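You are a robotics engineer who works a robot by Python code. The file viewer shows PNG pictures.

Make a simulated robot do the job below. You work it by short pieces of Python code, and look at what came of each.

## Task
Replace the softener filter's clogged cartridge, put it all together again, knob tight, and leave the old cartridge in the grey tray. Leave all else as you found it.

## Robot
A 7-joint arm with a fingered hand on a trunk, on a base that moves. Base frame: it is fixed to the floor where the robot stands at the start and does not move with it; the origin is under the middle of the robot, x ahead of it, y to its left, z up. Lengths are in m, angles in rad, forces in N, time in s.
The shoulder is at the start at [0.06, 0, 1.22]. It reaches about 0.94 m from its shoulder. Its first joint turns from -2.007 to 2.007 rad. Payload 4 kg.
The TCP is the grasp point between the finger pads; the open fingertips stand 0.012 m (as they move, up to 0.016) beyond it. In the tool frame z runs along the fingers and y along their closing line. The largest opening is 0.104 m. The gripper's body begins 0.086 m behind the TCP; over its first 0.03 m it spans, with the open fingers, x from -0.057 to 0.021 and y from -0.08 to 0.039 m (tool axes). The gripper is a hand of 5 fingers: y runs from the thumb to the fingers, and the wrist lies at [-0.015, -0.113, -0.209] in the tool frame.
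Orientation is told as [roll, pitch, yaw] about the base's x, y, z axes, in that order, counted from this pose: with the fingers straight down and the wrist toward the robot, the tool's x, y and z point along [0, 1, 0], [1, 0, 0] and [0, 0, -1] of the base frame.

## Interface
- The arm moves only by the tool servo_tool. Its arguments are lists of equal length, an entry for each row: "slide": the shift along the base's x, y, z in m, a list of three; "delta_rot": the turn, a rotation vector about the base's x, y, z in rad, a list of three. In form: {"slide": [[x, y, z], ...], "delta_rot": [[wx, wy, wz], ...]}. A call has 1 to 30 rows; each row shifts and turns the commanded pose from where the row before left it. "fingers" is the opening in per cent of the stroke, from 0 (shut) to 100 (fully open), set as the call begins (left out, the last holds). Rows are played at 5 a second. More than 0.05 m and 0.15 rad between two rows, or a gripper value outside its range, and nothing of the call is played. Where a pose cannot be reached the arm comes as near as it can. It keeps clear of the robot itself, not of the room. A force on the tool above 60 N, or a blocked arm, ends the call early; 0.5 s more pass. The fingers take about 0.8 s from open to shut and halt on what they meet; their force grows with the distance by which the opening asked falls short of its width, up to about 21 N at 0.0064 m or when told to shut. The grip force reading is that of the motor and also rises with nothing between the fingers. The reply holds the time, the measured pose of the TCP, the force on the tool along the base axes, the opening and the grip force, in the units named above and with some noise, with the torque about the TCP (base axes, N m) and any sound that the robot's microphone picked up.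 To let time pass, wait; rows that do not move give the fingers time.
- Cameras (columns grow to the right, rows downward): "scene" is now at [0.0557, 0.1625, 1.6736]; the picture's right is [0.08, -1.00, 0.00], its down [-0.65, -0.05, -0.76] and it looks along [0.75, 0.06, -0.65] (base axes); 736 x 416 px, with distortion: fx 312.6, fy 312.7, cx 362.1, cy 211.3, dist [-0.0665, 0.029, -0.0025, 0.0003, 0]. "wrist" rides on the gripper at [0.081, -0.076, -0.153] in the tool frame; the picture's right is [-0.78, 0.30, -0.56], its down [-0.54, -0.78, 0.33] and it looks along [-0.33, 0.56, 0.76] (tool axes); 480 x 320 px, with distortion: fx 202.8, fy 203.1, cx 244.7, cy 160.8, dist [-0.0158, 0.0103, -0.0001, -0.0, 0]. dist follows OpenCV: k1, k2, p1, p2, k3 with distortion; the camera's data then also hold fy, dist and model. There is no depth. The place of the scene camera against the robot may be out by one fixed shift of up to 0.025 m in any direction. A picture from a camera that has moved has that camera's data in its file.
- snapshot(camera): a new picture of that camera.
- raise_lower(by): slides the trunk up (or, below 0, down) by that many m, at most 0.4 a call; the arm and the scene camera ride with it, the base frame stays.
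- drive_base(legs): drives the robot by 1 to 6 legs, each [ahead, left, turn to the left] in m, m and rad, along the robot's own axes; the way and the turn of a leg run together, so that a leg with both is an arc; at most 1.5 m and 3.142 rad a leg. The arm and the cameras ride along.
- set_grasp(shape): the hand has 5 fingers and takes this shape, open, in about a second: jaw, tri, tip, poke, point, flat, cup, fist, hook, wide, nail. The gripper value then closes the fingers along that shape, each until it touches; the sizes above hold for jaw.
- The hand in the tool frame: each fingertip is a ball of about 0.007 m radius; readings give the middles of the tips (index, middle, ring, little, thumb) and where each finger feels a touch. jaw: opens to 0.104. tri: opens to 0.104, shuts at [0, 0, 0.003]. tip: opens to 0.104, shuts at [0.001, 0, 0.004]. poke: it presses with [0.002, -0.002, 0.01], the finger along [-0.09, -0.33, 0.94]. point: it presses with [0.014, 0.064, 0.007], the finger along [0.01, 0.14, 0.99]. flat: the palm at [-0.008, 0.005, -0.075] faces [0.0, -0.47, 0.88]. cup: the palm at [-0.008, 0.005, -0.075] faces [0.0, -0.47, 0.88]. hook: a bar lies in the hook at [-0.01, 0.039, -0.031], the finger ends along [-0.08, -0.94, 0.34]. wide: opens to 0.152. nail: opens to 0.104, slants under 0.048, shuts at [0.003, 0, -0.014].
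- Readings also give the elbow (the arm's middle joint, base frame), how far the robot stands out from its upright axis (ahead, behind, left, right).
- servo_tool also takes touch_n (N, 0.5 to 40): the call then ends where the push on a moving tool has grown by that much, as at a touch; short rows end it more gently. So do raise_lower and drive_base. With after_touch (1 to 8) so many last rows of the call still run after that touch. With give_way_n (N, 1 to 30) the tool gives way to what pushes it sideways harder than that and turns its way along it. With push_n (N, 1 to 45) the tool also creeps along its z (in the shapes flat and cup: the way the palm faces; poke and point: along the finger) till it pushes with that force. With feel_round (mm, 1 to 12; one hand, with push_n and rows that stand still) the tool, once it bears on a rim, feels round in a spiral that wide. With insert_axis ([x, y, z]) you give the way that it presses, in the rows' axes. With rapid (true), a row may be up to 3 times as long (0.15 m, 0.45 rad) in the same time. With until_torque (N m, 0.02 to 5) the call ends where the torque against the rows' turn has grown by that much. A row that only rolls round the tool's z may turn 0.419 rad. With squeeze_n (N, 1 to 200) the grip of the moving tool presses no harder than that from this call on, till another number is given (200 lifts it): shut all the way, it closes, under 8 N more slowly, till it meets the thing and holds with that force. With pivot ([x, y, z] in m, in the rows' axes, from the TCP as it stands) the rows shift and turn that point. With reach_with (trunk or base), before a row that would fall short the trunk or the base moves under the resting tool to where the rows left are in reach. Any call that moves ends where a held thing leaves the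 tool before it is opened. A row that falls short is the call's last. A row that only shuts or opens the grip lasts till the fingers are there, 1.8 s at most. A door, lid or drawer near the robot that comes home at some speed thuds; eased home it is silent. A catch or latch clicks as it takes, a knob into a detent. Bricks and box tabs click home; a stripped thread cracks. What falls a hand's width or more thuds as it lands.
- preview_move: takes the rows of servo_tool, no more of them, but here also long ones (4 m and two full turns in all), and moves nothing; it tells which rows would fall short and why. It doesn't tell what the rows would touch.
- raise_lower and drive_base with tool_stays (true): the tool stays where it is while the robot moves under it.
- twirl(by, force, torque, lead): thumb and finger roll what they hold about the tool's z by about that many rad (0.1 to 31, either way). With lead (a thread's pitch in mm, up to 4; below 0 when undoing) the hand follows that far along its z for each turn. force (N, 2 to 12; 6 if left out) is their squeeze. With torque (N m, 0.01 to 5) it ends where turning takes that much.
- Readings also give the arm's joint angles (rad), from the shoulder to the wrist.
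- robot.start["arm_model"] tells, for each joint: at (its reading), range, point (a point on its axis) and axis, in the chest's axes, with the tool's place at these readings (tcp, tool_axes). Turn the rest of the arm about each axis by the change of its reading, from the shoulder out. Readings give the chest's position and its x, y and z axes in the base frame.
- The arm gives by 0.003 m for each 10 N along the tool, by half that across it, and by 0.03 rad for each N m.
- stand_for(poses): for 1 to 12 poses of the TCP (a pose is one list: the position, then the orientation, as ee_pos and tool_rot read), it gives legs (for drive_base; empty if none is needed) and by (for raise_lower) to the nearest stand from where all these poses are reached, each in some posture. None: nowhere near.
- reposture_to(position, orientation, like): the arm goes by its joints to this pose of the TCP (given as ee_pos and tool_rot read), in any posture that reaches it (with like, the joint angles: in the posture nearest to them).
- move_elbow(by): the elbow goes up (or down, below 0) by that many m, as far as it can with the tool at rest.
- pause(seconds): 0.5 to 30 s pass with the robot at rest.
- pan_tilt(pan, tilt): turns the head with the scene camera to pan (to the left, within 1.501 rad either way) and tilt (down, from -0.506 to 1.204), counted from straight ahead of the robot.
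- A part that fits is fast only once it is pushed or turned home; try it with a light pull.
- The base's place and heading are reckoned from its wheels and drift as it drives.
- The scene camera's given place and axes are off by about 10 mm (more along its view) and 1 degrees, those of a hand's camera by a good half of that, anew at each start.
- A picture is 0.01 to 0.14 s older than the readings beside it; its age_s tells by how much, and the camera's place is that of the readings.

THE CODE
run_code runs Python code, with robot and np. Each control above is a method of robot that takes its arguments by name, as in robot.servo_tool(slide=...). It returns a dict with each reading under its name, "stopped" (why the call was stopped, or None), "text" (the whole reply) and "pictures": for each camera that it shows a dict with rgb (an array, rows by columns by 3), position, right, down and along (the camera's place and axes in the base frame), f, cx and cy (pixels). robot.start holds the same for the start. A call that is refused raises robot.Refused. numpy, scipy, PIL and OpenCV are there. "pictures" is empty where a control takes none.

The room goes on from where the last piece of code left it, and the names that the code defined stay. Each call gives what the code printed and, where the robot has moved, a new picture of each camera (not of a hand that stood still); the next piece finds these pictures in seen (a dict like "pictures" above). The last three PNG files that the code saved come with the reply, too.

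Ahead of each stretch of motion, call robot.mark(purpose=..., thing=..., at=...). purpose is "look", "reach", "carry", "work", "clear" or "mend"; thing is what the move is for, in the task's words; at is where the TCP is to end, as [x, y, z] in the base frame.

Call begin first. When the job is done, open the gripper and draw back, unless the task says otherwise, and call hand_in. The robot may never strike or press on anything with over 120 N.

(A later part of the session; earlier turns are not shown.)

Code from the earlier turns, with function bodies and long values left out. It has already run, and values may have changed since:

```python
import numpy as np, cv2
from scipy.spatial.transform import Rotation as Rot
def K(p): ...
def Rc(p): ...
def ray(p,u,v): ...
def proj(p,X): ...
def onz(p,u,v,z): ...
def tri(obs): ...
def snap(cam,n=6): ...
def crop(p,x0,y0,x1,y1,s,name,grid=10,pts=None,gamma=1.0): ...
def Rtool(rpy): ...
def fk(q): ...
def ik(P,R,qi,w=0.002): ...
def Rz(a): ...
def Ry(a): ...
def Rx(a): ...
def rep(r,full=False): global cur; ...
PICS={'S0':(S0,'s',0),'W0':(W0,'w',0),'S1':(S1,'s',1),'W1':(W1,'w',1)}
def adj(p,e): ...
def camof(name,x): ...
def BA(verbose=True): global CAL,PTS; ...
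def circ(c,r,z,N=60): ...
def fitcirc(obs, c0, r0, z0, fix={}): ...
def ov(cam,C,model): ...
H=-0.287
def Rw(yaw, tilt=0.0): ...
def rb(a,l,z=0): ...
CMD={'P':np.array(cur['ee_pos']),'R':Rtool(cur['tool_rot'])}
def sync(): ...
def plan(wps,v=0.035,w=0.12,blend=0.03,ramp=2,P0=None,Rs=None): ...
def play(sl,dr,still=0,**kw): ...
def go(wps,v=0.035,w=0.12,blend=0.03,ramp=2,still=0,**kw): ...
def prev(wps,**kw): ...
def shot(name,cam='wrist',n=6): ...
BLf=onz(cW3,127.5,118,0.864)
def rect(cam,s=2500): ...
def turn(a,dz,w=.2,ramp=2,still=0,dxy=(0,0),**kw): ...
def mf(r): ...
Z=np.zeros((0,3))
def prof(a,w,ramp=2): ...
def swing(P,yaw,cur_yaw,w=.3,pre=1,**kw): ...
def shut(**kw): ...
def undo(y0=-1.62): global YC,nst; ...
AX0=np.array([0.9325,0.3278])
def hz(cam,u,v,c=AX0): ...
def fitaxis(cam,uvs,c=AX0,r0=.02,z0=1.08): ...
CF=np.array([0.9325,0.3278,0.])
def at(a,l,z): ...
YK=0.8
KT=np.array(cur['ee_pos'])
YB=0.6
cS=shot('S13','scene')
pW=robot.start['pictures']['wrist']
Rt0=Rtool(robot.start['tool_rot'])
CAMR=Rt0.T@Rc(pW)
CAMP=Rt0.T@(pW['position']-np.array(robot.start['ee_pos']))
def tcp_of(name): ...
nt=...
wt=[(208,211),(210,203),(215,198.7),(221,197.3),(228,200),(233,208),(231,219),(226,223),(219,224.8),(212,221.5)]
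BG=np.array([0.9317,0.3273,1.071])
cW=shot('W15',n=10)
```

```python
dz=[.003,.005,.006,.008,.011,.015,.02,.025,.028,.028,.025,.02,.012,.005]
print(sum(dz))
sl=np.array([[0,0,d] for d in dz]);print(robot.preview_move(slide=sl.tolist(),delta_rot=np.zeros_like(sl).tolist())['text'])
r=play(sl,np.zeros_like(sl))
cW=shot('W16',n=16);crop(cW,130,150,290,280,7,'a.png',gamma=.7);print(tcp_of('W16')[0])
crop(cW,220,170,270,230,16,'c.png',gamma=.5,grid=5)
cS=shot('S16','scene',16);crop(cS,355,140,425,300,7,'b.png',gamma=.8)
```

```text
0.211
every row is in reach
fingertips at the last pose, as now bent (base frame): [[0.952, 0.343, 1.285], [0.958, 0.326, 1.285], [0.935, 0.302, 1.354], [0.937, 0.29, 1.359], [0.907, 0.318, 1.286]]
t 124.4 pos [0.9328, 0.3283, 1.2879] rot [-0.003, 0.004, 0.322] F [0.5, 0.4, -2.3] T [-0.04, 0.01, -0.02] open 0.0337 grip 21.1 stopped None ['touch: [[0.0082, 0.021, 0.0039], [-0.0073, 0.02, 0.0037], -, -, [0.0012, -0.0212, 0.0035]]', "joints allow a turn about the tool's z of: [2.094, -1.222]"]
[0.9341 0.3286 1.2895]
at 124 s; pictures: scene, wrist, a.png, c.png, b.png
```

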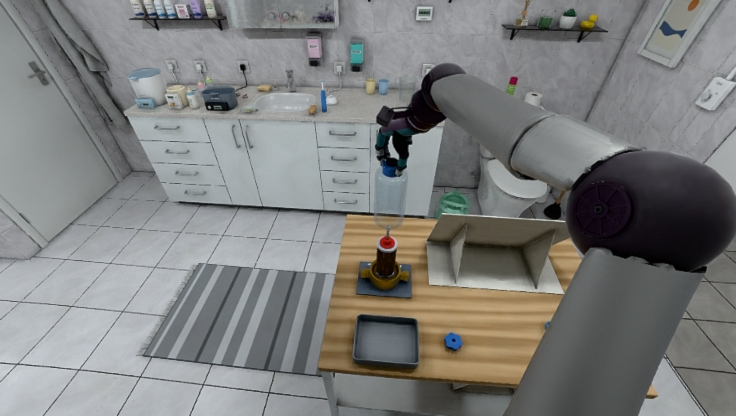

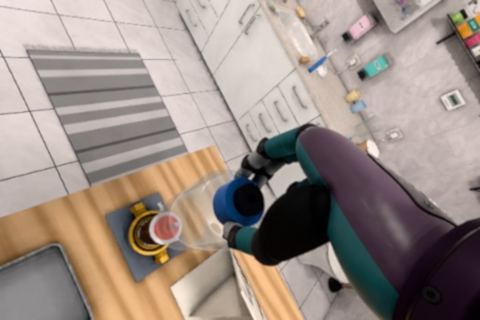

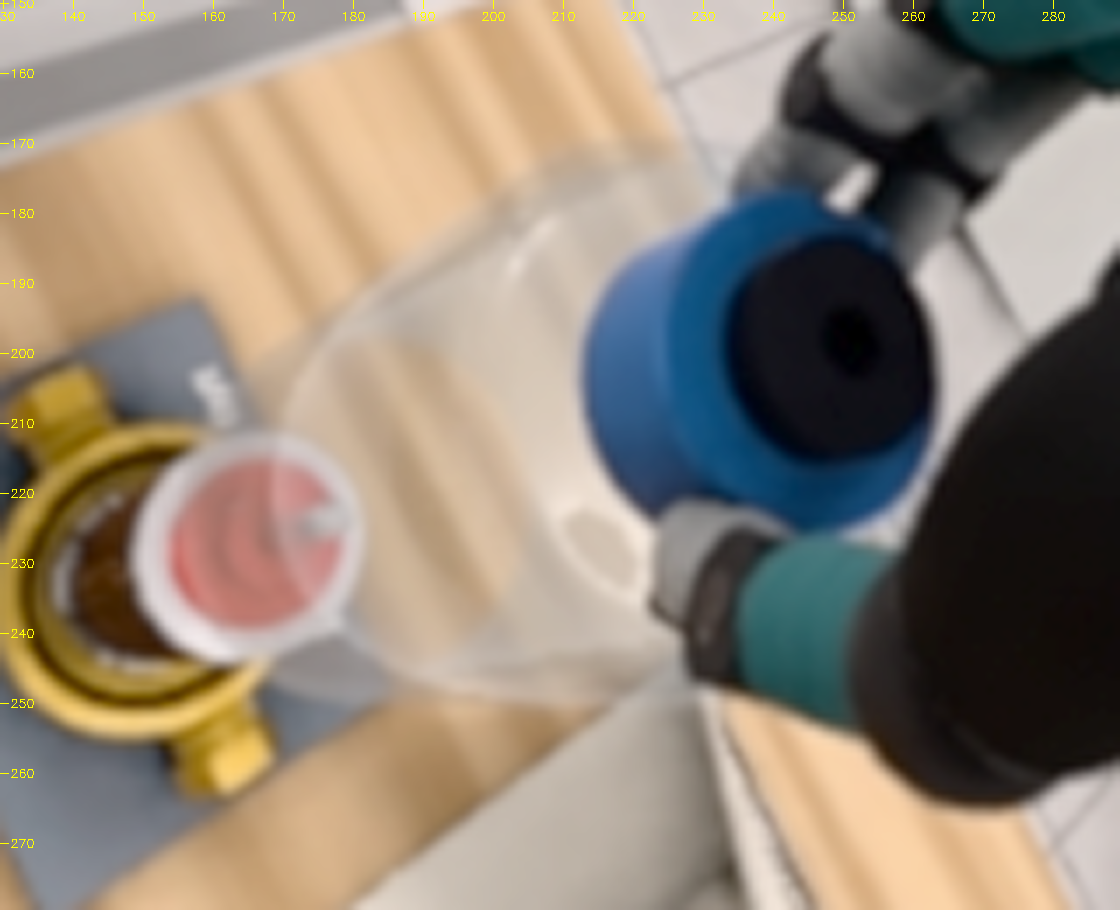

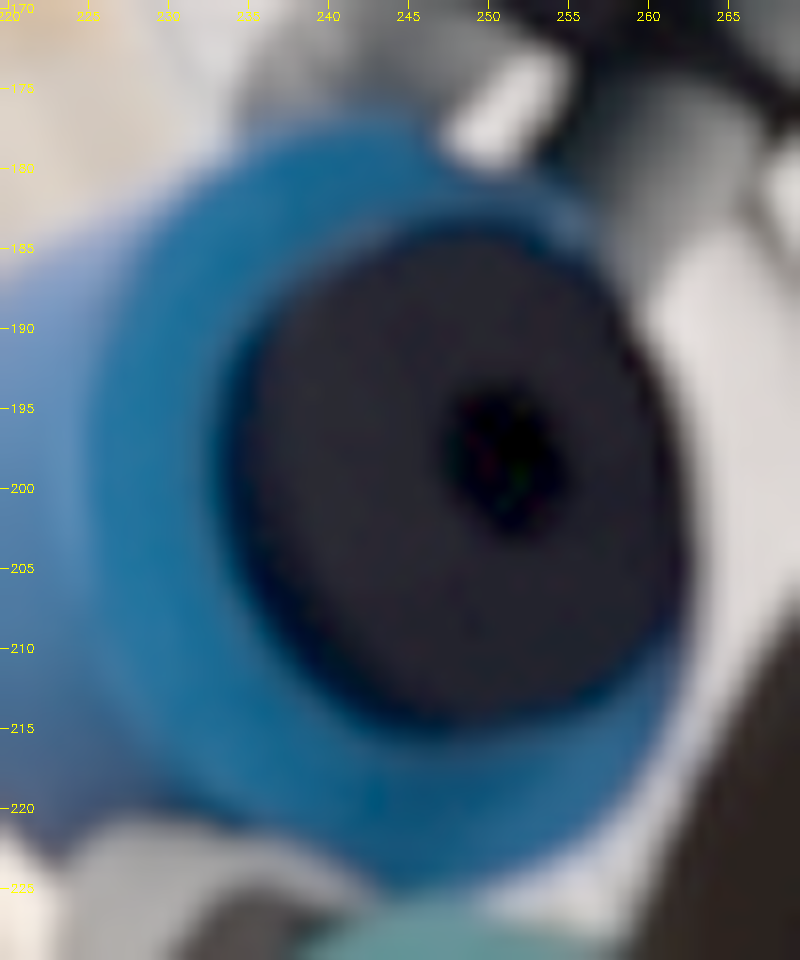

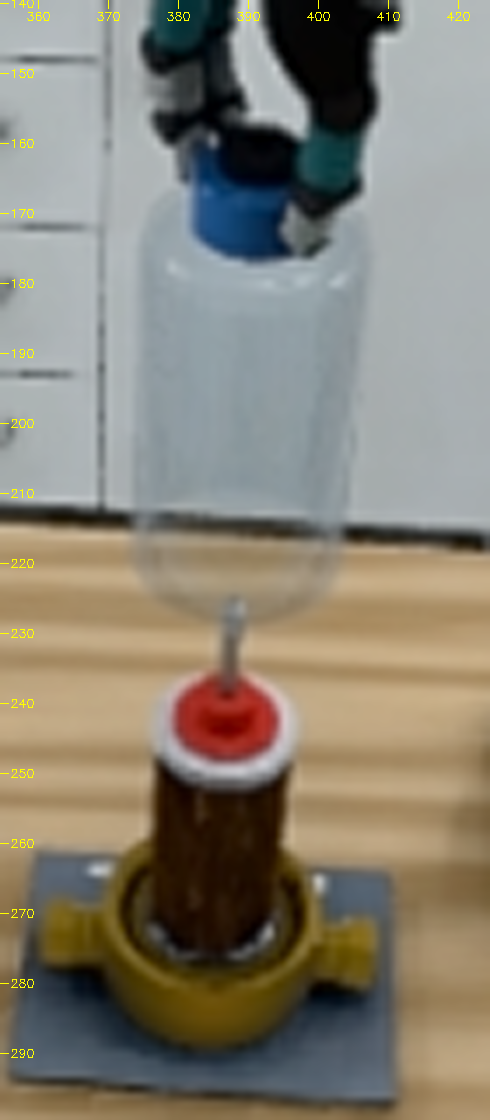

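```python
print(fitaxis(cS,[(373,217),(375,222.5),(381,227),(388,228.6),(395,227.3),(401,223),(403.7,217)],r0=.04,z0=1.12))
print('rod top',hz(cS,387.8,225.7))
BUP=CMD['P'].copy()
BT=at(-0.11,-0.32,1.03)
wps=[(at(-0.10,-0.10,1.29),None),(at(-0.11,-0.30,1.17),None),(BT+[0,0,.06],None),(BT+[0,0,.02],None)]
prev(wps,v=.03)
```

```text
(array([0.0396, 1.127 ]), np.float64(0.35))
rod top [0.9326 0.328  1.0977]
19 every row is in reach
fingertips at the last pose, as now bent (base frame): [[0.757, 0.068, 1.046], [0.762, 0.051, 1.046], [0.74, 0.027, 1.116], [0.742, 0.015, 1.12], [0.711, 0.043, 1.047]]
at 124 s; pictures: scene, wrist
```

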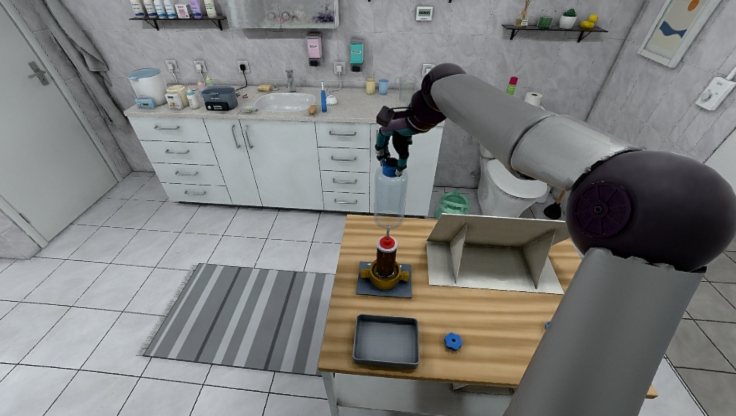

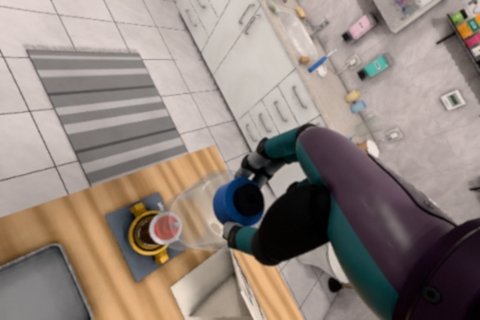

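```python
BT=at(-0.11,-0.32,1.02)
wps=[(at(-0.10,-0.10,1.29),None),(at(-0.11,-0.30,1.17),None),(BT+[0,0,.07],None),(BT+[0,0,.016],None)]
robot.mark(purpose='carry',thing='bowl',at=BT.round(3).tolist())
r=go(wps,v=.03,ramp=3)
def down(dist,step=.003,touch=2,**kw):
    P=CMD['P'].copy();R=CMD['R'].copy();N=int(np.ceil(abs(dist)/step))
    sl=np.tile([0,0,-dist/N],(N,1));r=play(sl,np.zeros_like(sl),touch_n=touch,**kw)
    if r['stopped']: CMD['P'][:2]=P[:2];CMD['R']=R
    return r
if not r['stopped']: r=down(.028,touch=2.5)
cW=shot('W17',n=10);crop(cW,130,150,290,280,7,'a.png',gamma=.7);print(tcp_of('W17')[0])
cS=shot('S17','scene');u,v=proj(cS,BT)[0].astype(int);crop(cS,u-55,v-35,u+35,v+60,9,'b.png',gamma=.7)
```

```text
t 129.7 pos [0.7364, 0.0509, 1.035] rot [-0.001, 0.004, 0.322] F [-0.9, 0.9, -1.3] T [0.0, 0.02, -0.02] open 0.0331 grip 21.4 stopped None ['touch: [[0.0078, 0.0211, 0.0041], [-0.0066, 0.0199, 0.0037], -, -, [0.0012, -0.0212, 0.0029]]', "joints allow a turn about the tool's z of: [4.363, -2.443]"]
t 131.3 pos [0.7353, 0.0517, 1.0261] rot [-0.001, 0.004, 0.322] F [0.1, 0.4, -0.3] T [-0.01, -0.03, -0.01] open 0.0331 grip 21.0 stopped stopped in row 6: the force on the tool changed by as much as was asked; the commanded pose now lies on the row's line, as far along as the tool got ['touch: [[0.0085, 0.0208, 0.0042], [-0.0068, 0.0197, 0.0043], -, -, [0.0014, -0.021, 0.0033]]', "joints allow a turn about the tool's z of: [4.363, -2.618]", "stopped in row 6: the force on the tool changed by as much as was asked; the commanded pose now lies on the row's line, as far along as the tool got"]
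[0.7374 0.0524 1.0275]
at 131 s; pictures: scene, wrist, a.png, b.png
```

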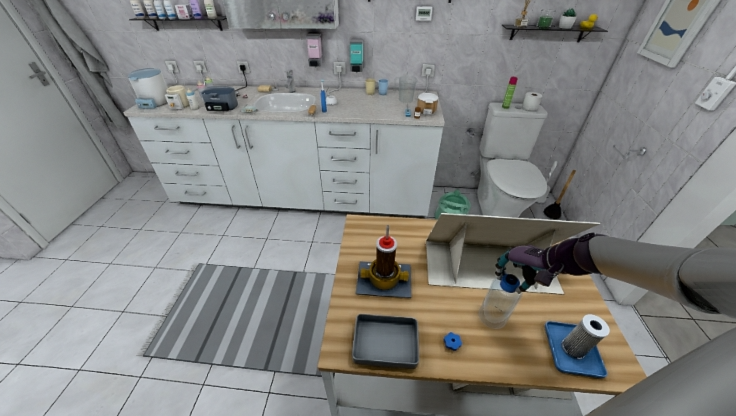

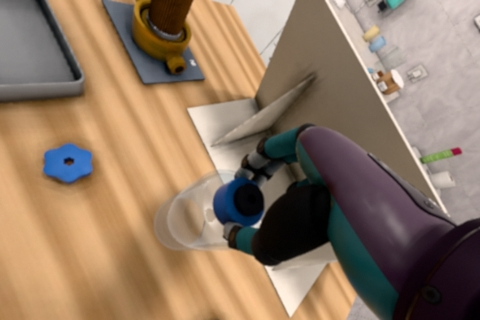

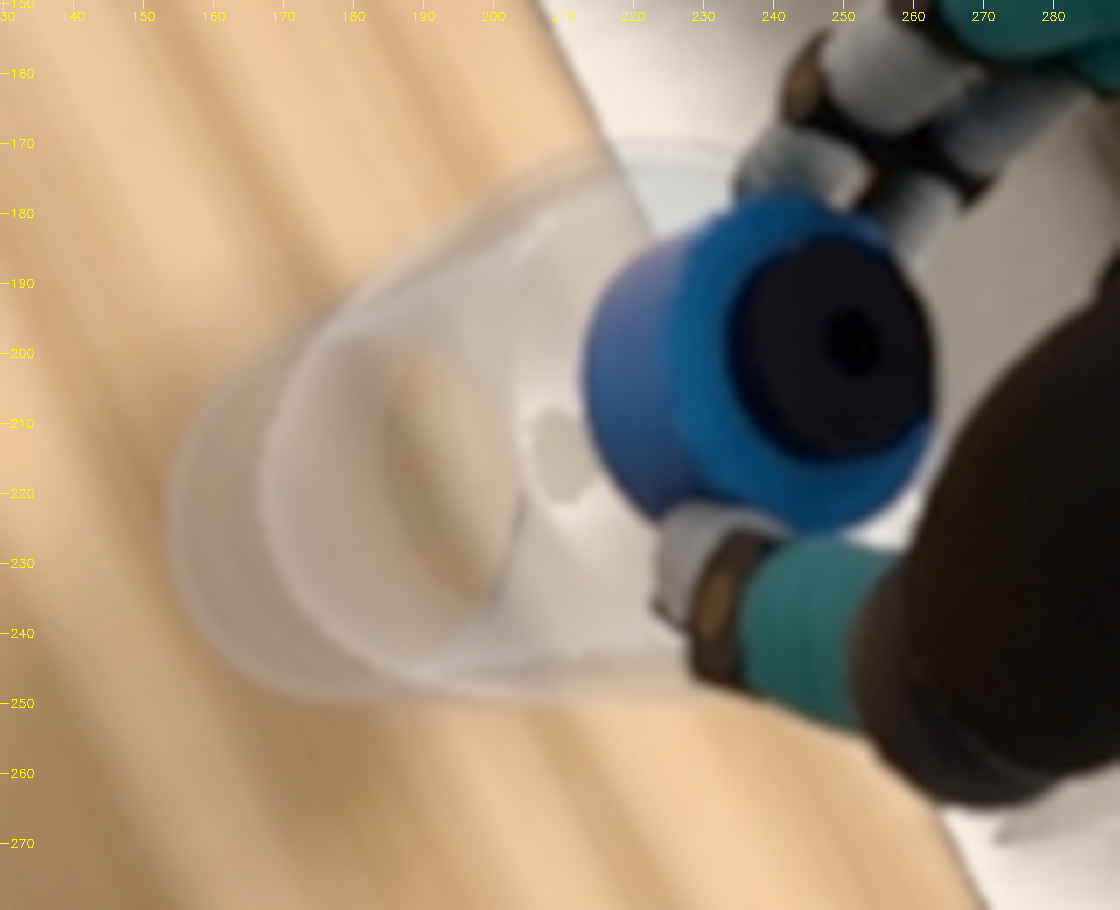

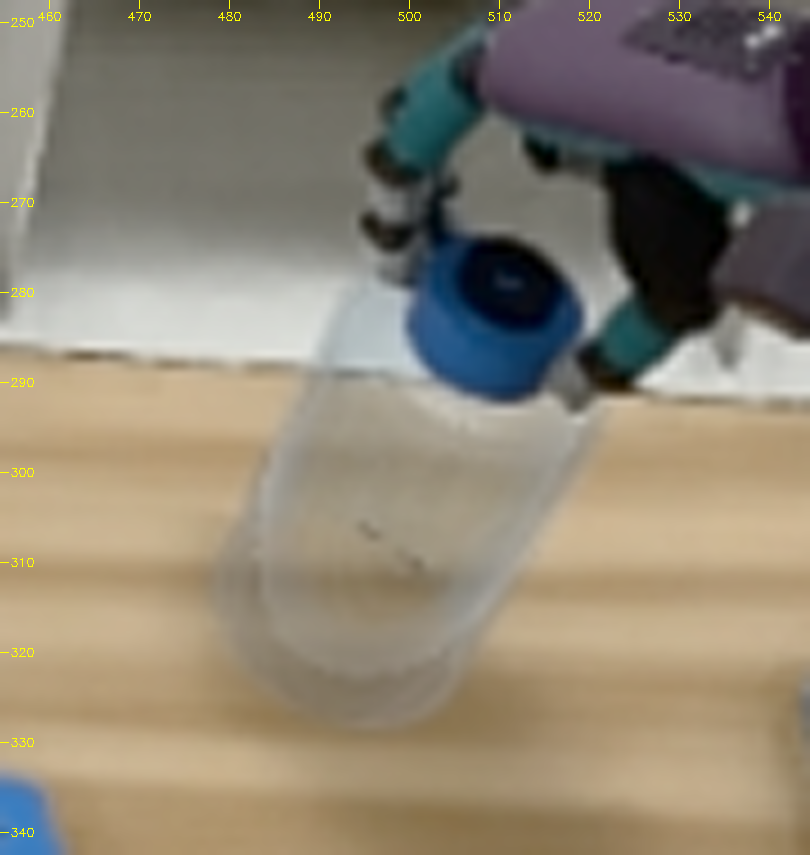

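```python
BT=CMD['P'].copy();print('BT',BT)
cW=camof('W17',CAL);cS=camof('S17',CAL)
print('rim',fitcirc([(cW,np.array([(153.3,224),(155,214),(160,205),(155,234),(160,242),(168,248),(176,250)]))],BT[:2],.04,.859,fix={3:.859}))
print('rim',fitcirc([(cS,np.array([(478.3,313),(479.5,319),(484,324.5),(490,327.7),(496,328.5),(502,326.5),(506,322)]))],BT[:2],.04,.859,fix={3:.859}))
def al(X): return Rz(-H)@(np.array(X)-CF)
cS1=camof('S1',CAL)
for uv in [(357.3,314.5),(416,318.3),(417.3,363),(352,359.5)]: print('tray rim',al(onz(cS1,*uv,0.89)))
print('stand',al(PTS['shTL']),al(PTS['shBL']),al(BLf),'new cart',al(PTS['cart']))
box=np.array([[x,y,z] for x in np.linspace(-.058,.024,5) for y in np.linspace(-.068,.074,7) for z in np.linspace(-.129,.011,7) if z<-.03 or x>-.03])
sph=[(np.array([-.015,-.113,-.209]),.055),(np.array([-.015,-.06,-.15]),.055),(np.array([.081,-.076,-.153]),.03)]
TLs,TRs=PTS['shTL'],PTS['shTR']
stand=np.array([TLs+a*(TRs-TLs)+b*(BLf-TLs) for a in np.linspace(0,1,42) for b in np.linspace(0,1,31)])
gus=np.array([PTS[g]+b*((TLs+f*(TRs-TLs)+.25*(BLf-TLs))-PTS[g]) for g,f in(('gL',.2),('gR',.8)) for b in np.linspace(0,1,20)])
from scipy.spatial import cKDTree
def cylpts(c,r,z0,z1): return np.vstack([circ(c,r,z,16) for z in np.linspace(z0,z1,10)])
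OBST={'stand':cKDTree(np.vstack([stand,gus])),'bowl':cKDTree(np.vstack([cylpts(BT,.04,.86,1.01),cylpts(BT,.02,1.01,1.04)]))}
def clear(wps,skip=0,**kw):
    sl,dr=plan(wps,**kw);P=CMD['P'].copy();R=CMD['R'].copy();out={k:[] for k in OBST}
    for s,d in zip(sl,dr):
        P=P+s;R=Rot.from_rotvec(d).as_matrix()@R
        for k,T in OBST.items():
            out[k].append(min(T.query(P+box@R.T)[0].min(),min(T.query(P+R@c)[0]-r for c,r in sph)))
    for k in out: print(k,np.round(np.array(out[k])*100,1))
TC=.55;YCa=0.0
CG=at(0,0,0.997)
wps=[(BT+[0,0,.055],None),(at(-0.11,-0.12,1.13),Rw(.25,.3)),(at(-0.03,-0.01,1.135),Rw(YCa,TC)),(at(0,0,1.11),Rw(YCa,TC)),(CG,None)]
clear(wps);prev(wps)
```

```text
BT [0.7364 0.052  1.0261]
rim (array([0.7362, 0.054 , 0.0409, 0.859 ]), np.float64(0.0802723307658472))
rim (array([0.7378, 0.0563, 0.0392, 0.859 ]), np.float64(0.22568367300013836))
tray rim [-0.1466  0.0716  0.89  ]
tray rim [-0.147  -0.0919  0.89  ]
tray rim [-0.2711 -0.0897  0.89  ]
tray rim [-0.2739  0.0736  0.89  ]
stand [ 0.0298 -0.143   1.1232] [-0.0098 -0.1389  0.8634] [ 0.1811 -0.1488  0.864 ] new cart [-0.199  -0.5088  0.9882]
stand [4.1 4.2 4.2 4.2 4.4 4.7 5.  5.3 4.8 3.5 3.6 5.3 6.  5.2 3.4 2.8 2.7 2.8]
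bowl [ 0.3  0.9  3.2  4.1  6.   8.9 11.3 13.6 15.8 17.8 20.1 22.3 23.4 22.3 20.4 18.5 17.1 16.4]
18 every row is in reach
fingertips at the last pose, as now bent (base frame): [[0.959, 0.33, 0.999], [0.954, 0.316, 0.991], [0.913, 0.275, 1.041], [0.907, 0.264, 1.038], [0.908, 0.336, 0.995]]
at 131 s; pictures: scene, wrist
```

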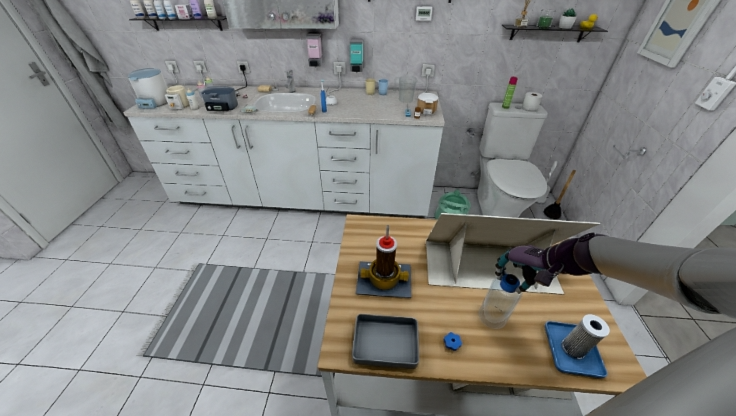

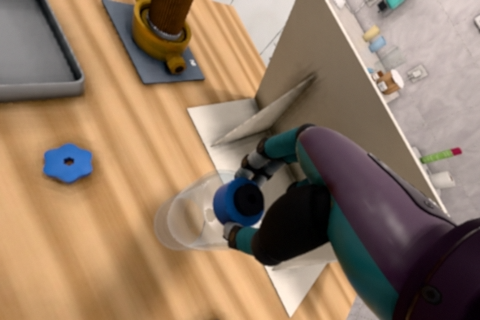

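```python
robot.mark(purpose='clear',thing='bowl',at=(BT+[0,0,.055]).round(3).tolist())
r=play(Z,Z,still=1,fingers=62)
TC=.5
robot.mark(purpose='reach',thing='old cartridge',at=CG.round(3).tolist())
wps=[(BT+[0,0,.06],None),(at(-0.11,-0.12,1.135),Rw(.25,.28)),(at(-0.02,-0.005,1.135),Rw(YCa,TC)),(at(0,0,1.085),Rw(YCa,TC))]
r=go(wps,v=.038,fingers=82)
cW=shot('W18',n=12);crop(cW,170,140,310,270,8,'a.png',gamma=.7);print(tcp_of('W18')[0],CMD['P'])
cS=shot('S18','scene',12);crop(cS,350,195,440,305,9,'b.png',gamma=.7)
crop(cS,480,260,540,335,11,'c.png',gamma=.7)
```

```text
t 132.9 pos [0.7353, 0.052, 1.0264] rot [-0.001, 0.004, 0.322] F [0.0, 0.4, 1.3] T [0.02, 0.0, 0.0] open 0.0648 grip 0.1 stopped None ['mean force: [-0.08, 0.12, -0.14]', "joints allow a turn about the tool's z of: [4.363, -2.618]"]
t 137.1 pos [0.9333, 0.3279, 1.0866] rot [0.5, -0.003, -0.274] F [0.0, 0.4, 0.3] T [0.01, -0.01, 0.01] open 0.0845 grip 0.2 stopped None ["joints allow a turn about the tool's z of: [2.443, -2.443]"]
[0.9339 0.3258 1.0859] [0.9325 0.3278 1.085 ]
at 137 s; pictures: scene, wrist, a.png, b.png, c.png
```

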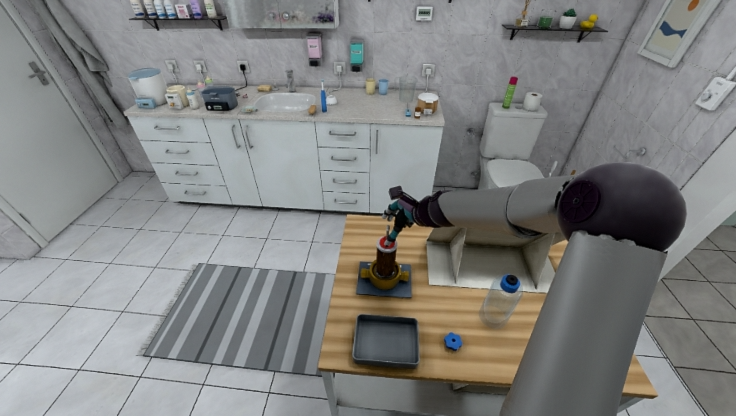

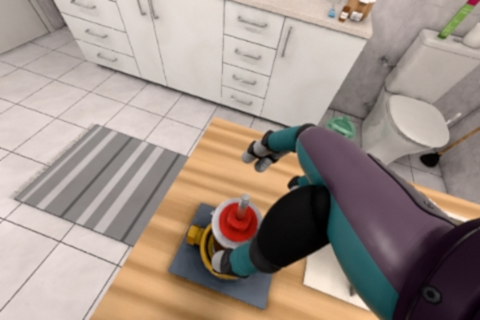

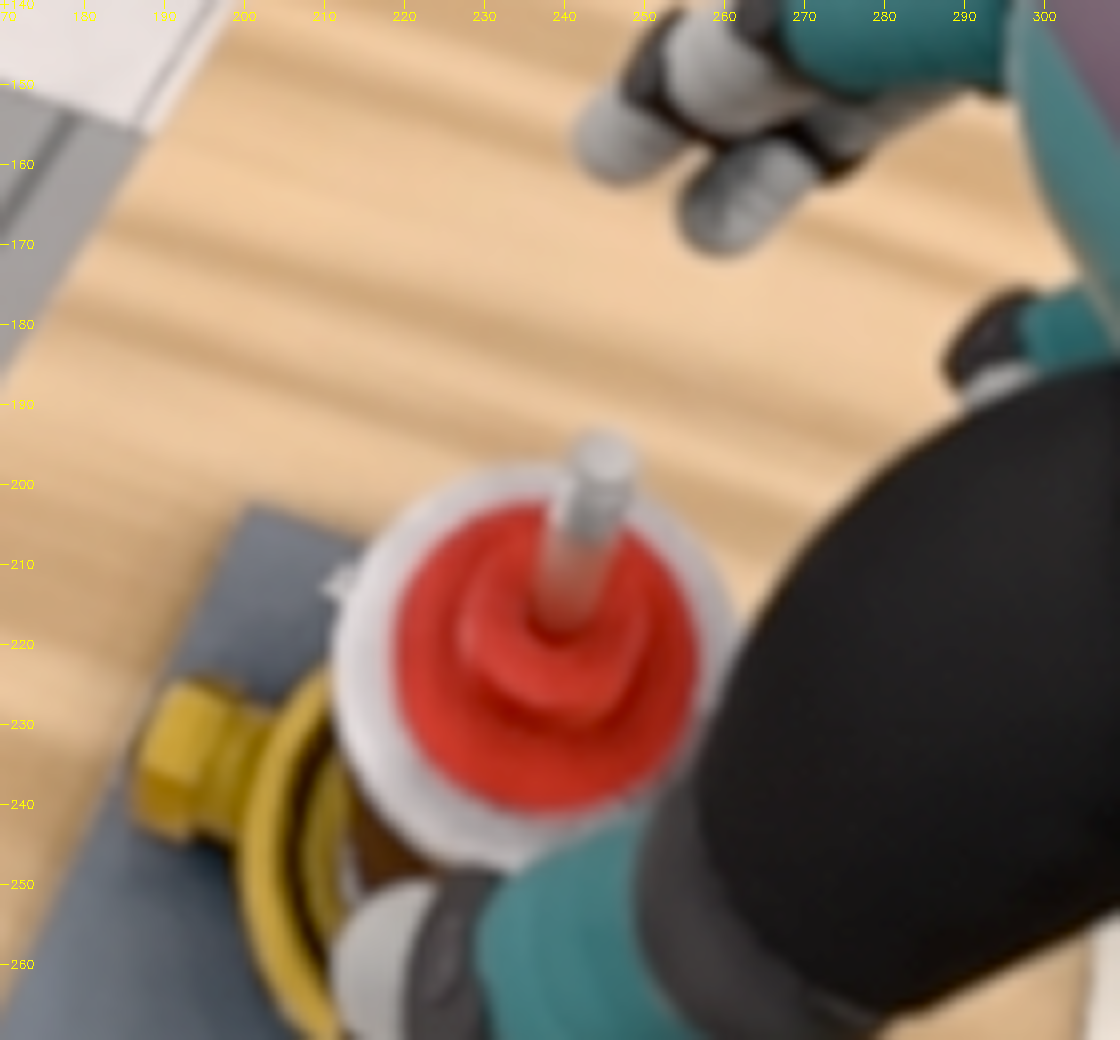

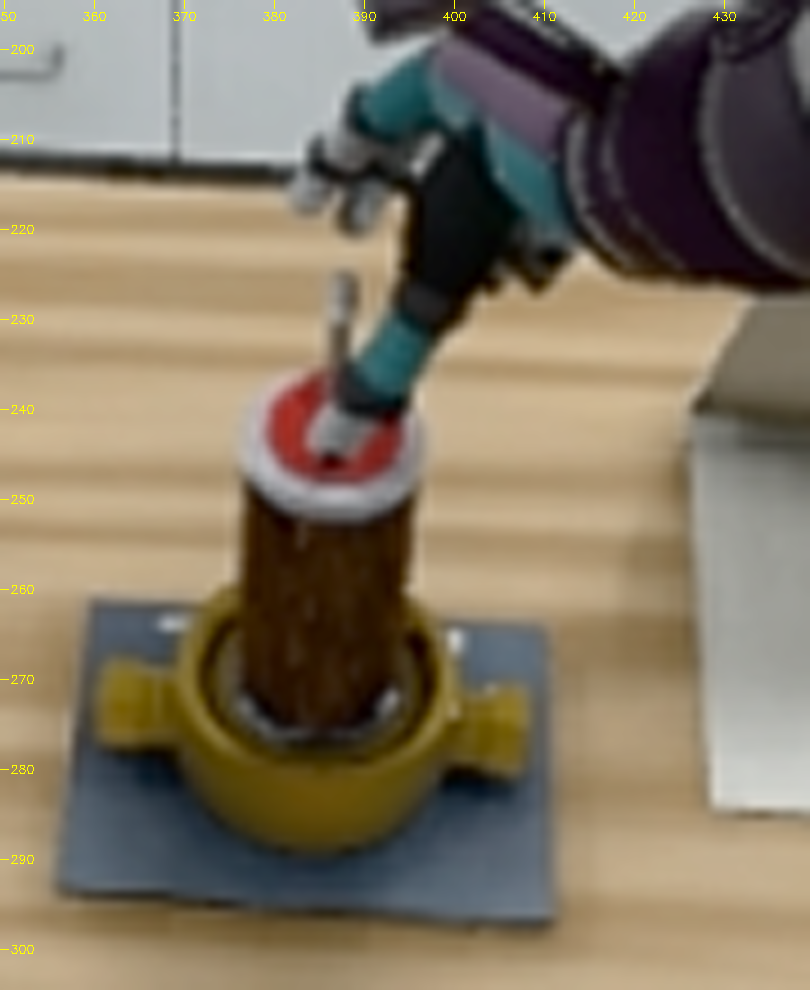

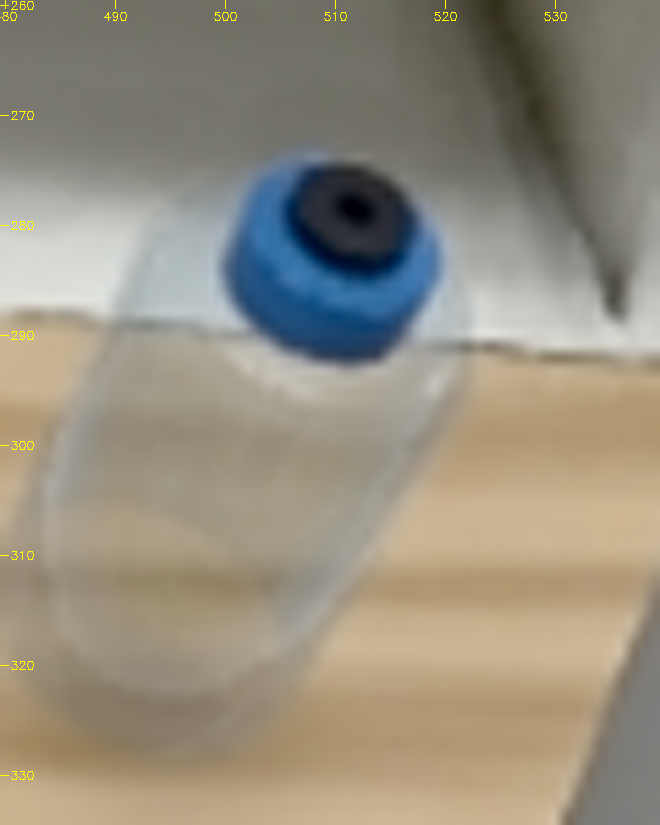

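```python
cW=camof('W18',CAL)
print('cap',fitcirc([(cW,np.array([(211,222),(213,212),(220,203.5),(228,198.5),(237,197),(252,202.5),(259,211),(213,234),(219,242),(226,246.5)]))],AX0,.03,1.027,fix={3:1.027}))
print('disc',fitcirc([(cW,np.array([(218.5,221),(221,211),(228,204),(236,202),(251,208),(256.7,220),(254,233),(247,240),(238,241.7),(228,239),(221,231)]))],AX0,.02,1.032,fix={3:1.032}))
print('rod',hz(cW,245,196.5),tri([(cW,245,196.5),(camof('S18',CAL),387.7,225.5)]))
CG=np.array([0.932,0.3277,0.997])
r=go([(CG,None)],v=.022,ramp=2)
if not r['stopped']:
    r=shut(squeeze_n=16)
cW=shot('W19',n=10);crop(cW,190,120,320,270,7,'a.png',gamma=.7);print(tcp_of('W19')[0],r['fingertips'])
cS=shot('S19','scene',10);crop(cS,350,205,440,305,9,'b.png',gamma=.7)
```

```text
cap (array([0.9335, 0.328 , 0.0294, 1.027 ]), np.float64(0.19826237447839967))
disc (array([0.9326, 0.3274, 0.0219, 1.032 ]), np.float64(0.3607821371243325))
rod [0.9324 0.3274 1.0987] (array([0.9329, 0.3277, 1.0979]), [array([-0.4, -0.2]), array([0.1, 0. ])])
t 138.9 pos [0.9318, 0.3276, 0.998] rot [0.5, -0.003, -0.272] F [-0.2, -0.2, 0.2] T [0.0, 0.0, 0.03] open 0.0845 grip 0.0 stopped None ["joints allow a turn about the tool's z of: [2.618, -2.618]"]
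t 140.8 pos [0.9316, 0.328, 0.9979] rot [0.5, -0.003, -0.272] F [-0.4, 1.0, -0.2] T [0.01, 0.03, -0.02] open 0.0502 grip 15.7 stopped None ['mean force: [0.31, -0.22, 0.24]', 'touch: [[0.0082, 0.0269, 0.0042], [-0.0082, 0.0277, 0.0054], -, -, [-0.0006, -0.0277, 0.0025]]', "joints allow a turn about the tool's z of: [2.618, -2.618]"]
[0.9338 0.3266 0.997 ] [[0.0086, 0.0307, 0.0043], [-0.0093, 0.0332, 0.0041], [-0.0252, -0.0071, -0.0579], [-0.0354, -0.008, -0.0635], [0.0002, -0.0335, 0.0028]]
at 141 s; pictures: scene, wrist, a.png, b.png
```

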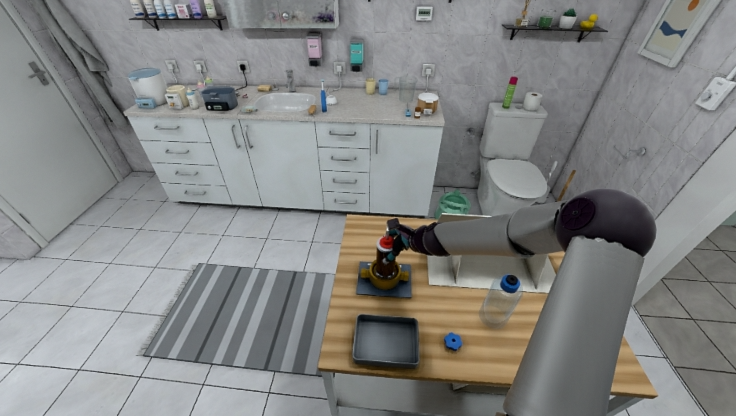

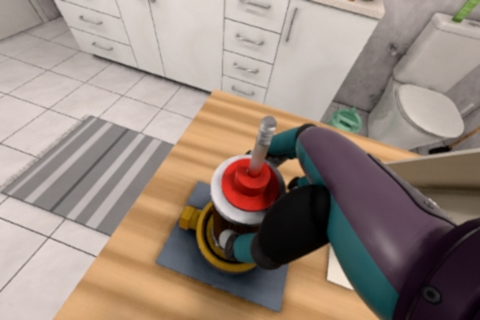

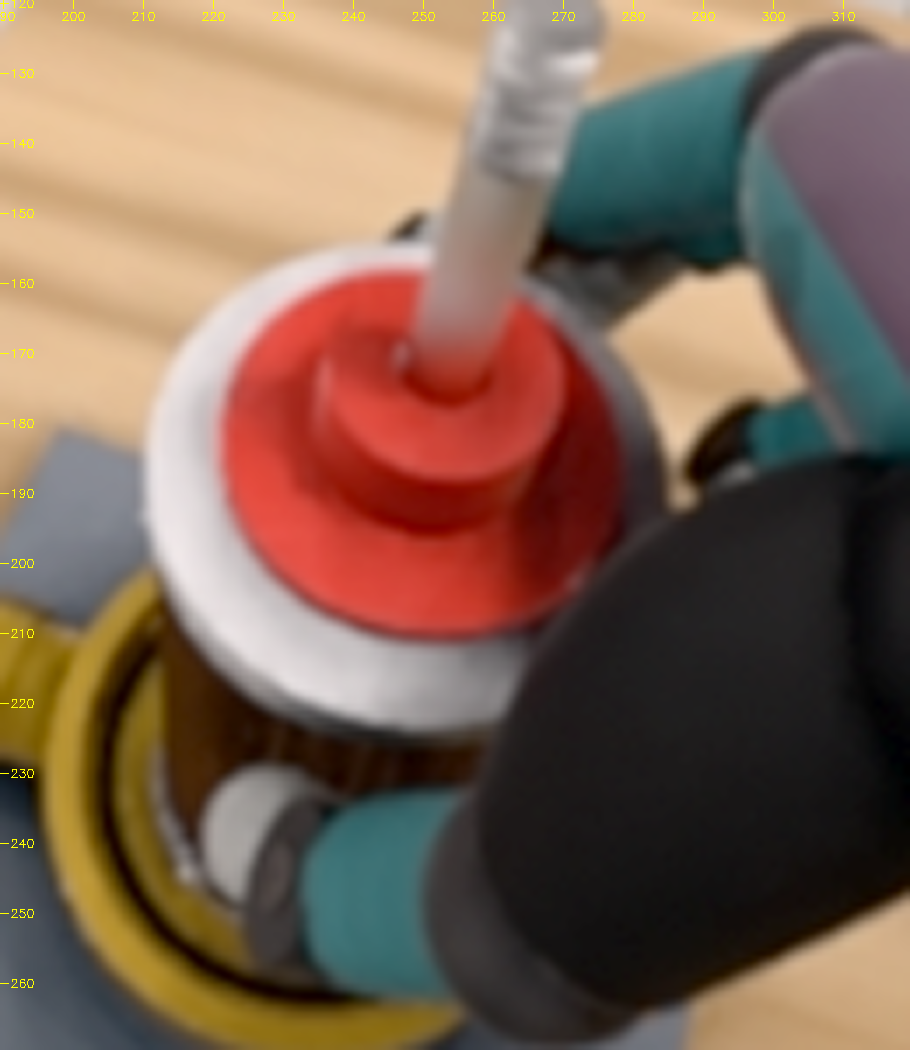

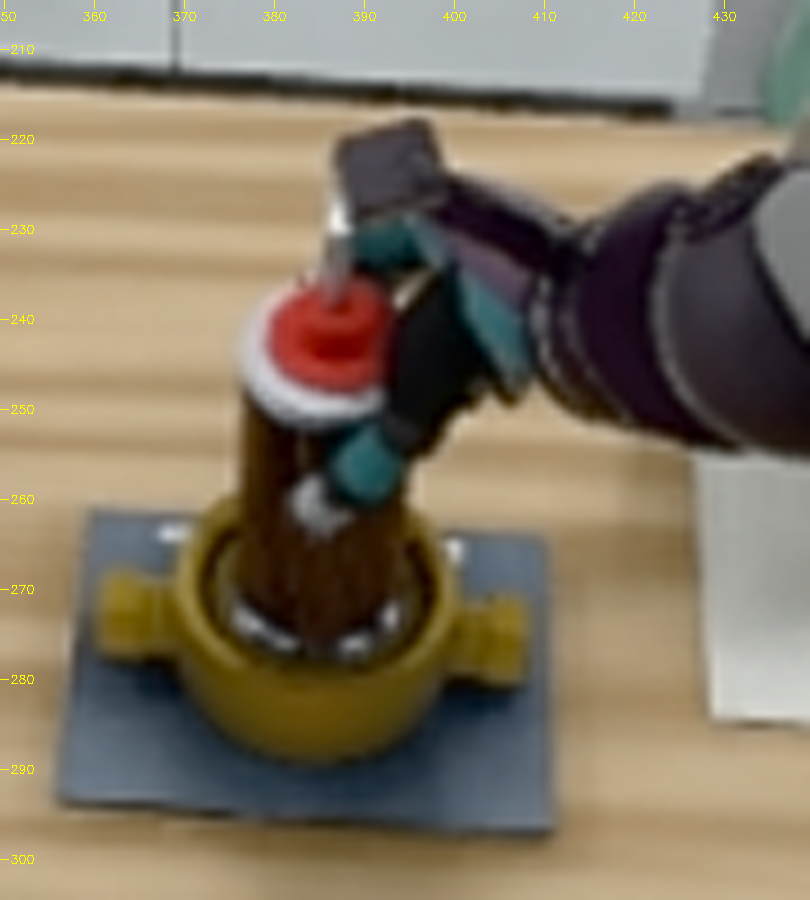

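```python
TT=at(-0.21,-0.009,0.96)
robot.mark(purpose='carry',thing='old cartridge',at=TT.round(3).tolist())
r=go([(CG+[0,0,.085],None)],v=.005,ramp=1,touch_n=7)
cW=shot('W20',n=10);crop(cW,190,130,320,280,7,'a.png',gamma=.7);print(tcp_of('W20')[0])
cS=shot('S20','scene',10);crop(cS,350,185,440,295,9,'b.png',gamma=.7)
```

```text
t 144.8 pos [0.9328, 0.326, 1.0827] rot [0.5, -0.003, -0.272] F [0.1, 0.3, -0.9] T [-0.01, -0.02, -0.01] open 0.0482 grip 16.3 stopped None ['touch: [[0.008, 0.026, 0.0039], [-0.0084, 0.0279, 0.004], -, -, [-0.0006, -0.0287, 0.0022]]', "joints allow a turn about the tool's z of: [2.443, -2.618]"]
[0.9341 0.3243 1.0823]
at 145 s; pictures: scene, wrist, a.png, b.png
```

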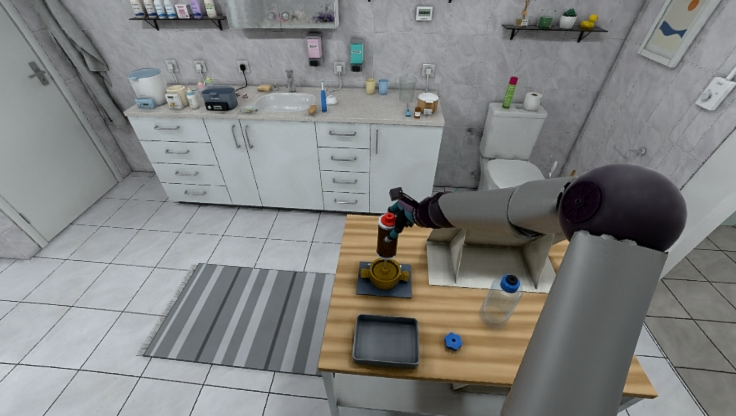

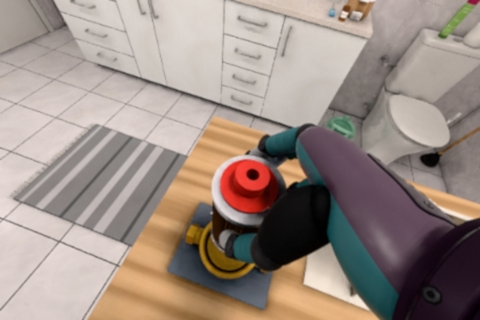

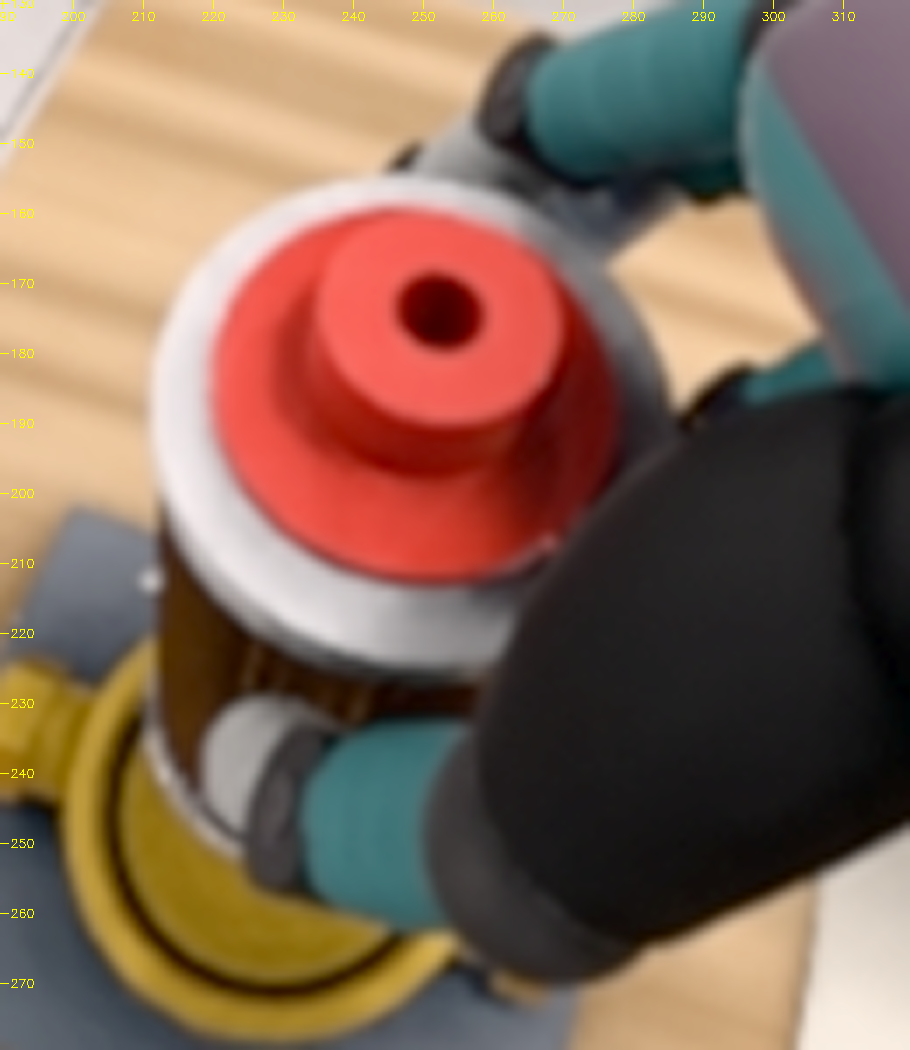

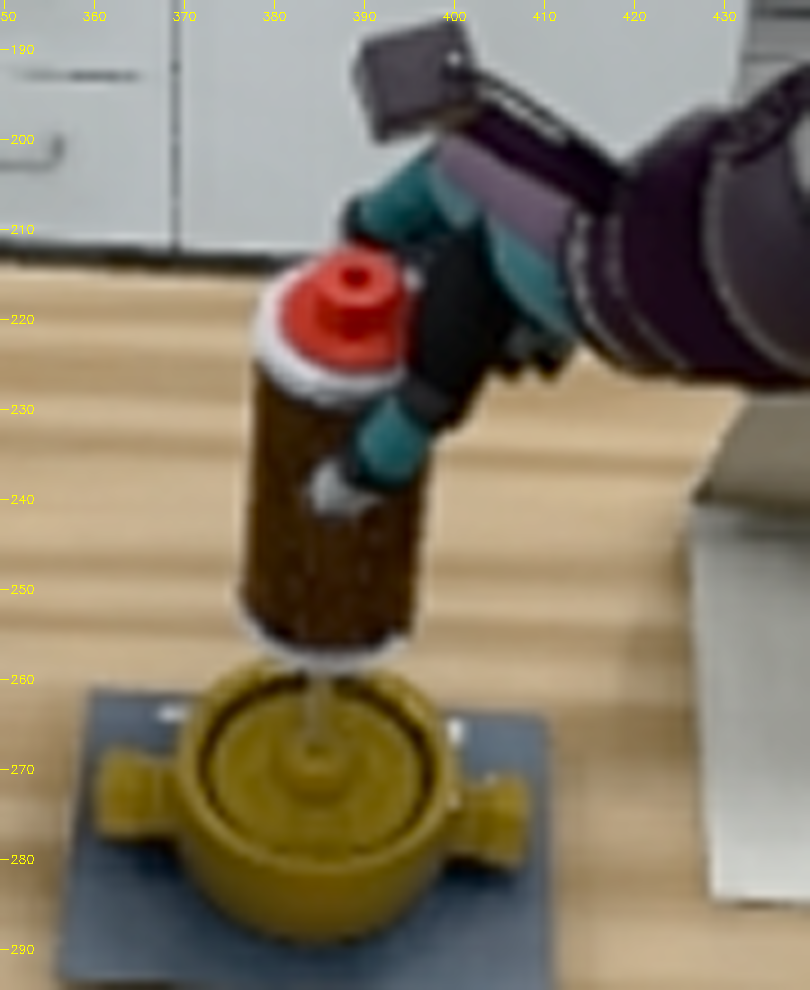

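```python
TT=at(-0.208,-0.009,0.96)
wps=[(CG+[0,0,.245],None),(at(-0.10,-0.004,1.242),None),(TT+[0,0,.17],None),(TT+[0,0,.016],None)]
sl,dr=plan(wps,v=.028,blend=.022,ramp=3);print(np.array([al(CMD['P']+x) for x in np.cumsum(sl,0)]).round(3));prev(wps,v=.028,blend=.022,ramp=3)
```

```text
[[-0.    -0.     1.089]
 [-0.    -0.     1.102]
 [-0.    -0.     1.123]
 [-0.    -0.     1.15 ]
 [-0.    -0.     1.177]
 [-0.    -0.     1.204]
 [-0.002 -0.     1.23 ]
 [-0.017 -0.001  1.242]
 [-0.044 -0.002  1.242]
 [-0.071 -0.003  1.242]
 [-0.096 -0.004  1.239]
 [-0.117 -0.005  1.224]
 [-0.136 -0.006  1.205]
 [-0.155 -0.007  1.185]
 [-0.174 -0.007  1.166]
 [-0.192 -0.008  1.146]
 [-0.206 -0.009  1.124]
 [-0.208 -0.009  1.098]
 [-0.208 -0.009  1.071]
 [-0.208 -0.009  1.044]
 [-0.208 -0.009  1.017]
 [-0.208 -0.009  0.996]
 [-0.208 -0.009  0.983]
 [-0.208 -0.009  0.976]]
24 every row is in reach
fingertips at the last pose, as now bent (base frame): [[0.763, 0.379, 0.977], [0.759, 0.363, 0.969], [0.71, 0.328, 1.022], [0.706, 0.316, 1.02], [0.698, 0.389, 0.973]]
at 145 s; pictures: scene, wrist
```

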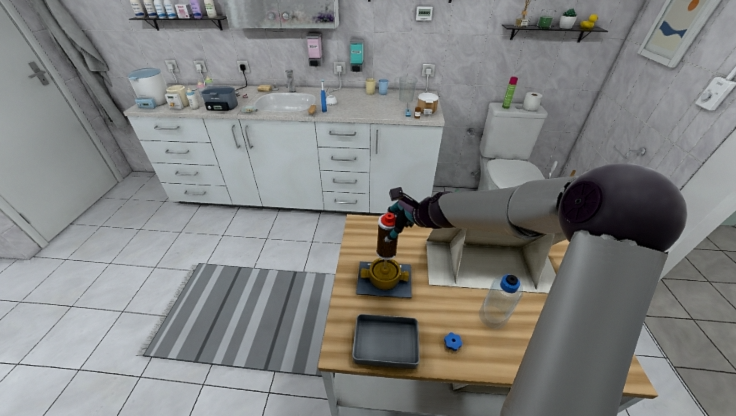

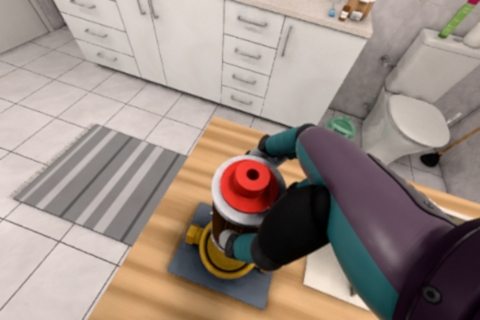

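```python
r=go([(CG+[0,0,.228],None)],v=.028,ramp=2)
cS=shot('S21','scene',10);crop(cS,350,150,440,295,7,'a.png',gamma=.7)
wps=[(at(-0.09,-0.004,1.228),None),(TT+[0,0,.13],None),(TT+[0,0,.018],None)]
if not r['stopped']: r=go(wps,v=.03,blend=.035,ramp=3)
if not r['stopped']: r=down(.03,touch=2.5)
cW=shot('W22',n=10);crop(cW,170,130,320,300,6,'b.png',gamma=.7);print(tcp_of('W22')[0])
cS=shot('S22','scene',10);crop(cS,340,260,440,375,9,'c.png',gamma=.7)
```

```text
t 146.9 pos [0.9323, 0.3285, 1.2268] rot [0.5, -0.003, -0.272] F [0.1, 0.8, -2.0] T [-0.01, -0.02, 0.0] open 0.0482 grip 16.0 stopped None ['touch: [[0.0075, 0.0264, 0.0043], [-0.0071, 0.0283, 0.0034], -, -, [-0.0013, -0.0297, 0.0016]]', "joints allow a turn about the tool's z of: [1.92, -2.269]"]
t 150.5 pos [0.7306, 0.377, 0.9797] rot [0.5, -0.005, -0.274] F [-0.5, 0.1, -0.9] T [-0.01, 0.0, 0.01] open 0.0479 grip 16.2 stopped None ['touch: [[0.0087, 0.0266, 0.0045], [-0.0077, 0.0288, 0.004], -, -, [-0.0011, -0.0287, 0.0022]]', "joints allow a turn about the tool's z of: [5.934, -4.014]"]
t 152.9 pos [0.7305, 0.3776, 0.9558] rot [0.499, -0.005, -0.274] F [-0.1, 0.1, 1.0] T [-0.03, 0.01, 0.0] open 0.0476 grip 16.0 stopped stopped in row 10: the force on the tool changed by as much as was asked; the commanded pose now lies on the row's line, as far along as the tool got ['touch: [[0.0079, 0.0255, 0.0042], [-0.0095, 0.0283, 0.0053], -, -, [-0.0007, -0.0287, 0.0017]]', "joints allow a turn about the tool's z of: [6.109, -4.014]", "stopped in row 10: the force on the tool changed by as much as was asked; the commanded pose now lies on the row's line, as far along as the tool got"]
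[0.7318 0.3751 0.9563]
at 153 s; pictures: scene, wrist, a.png, b.png, c.png
```

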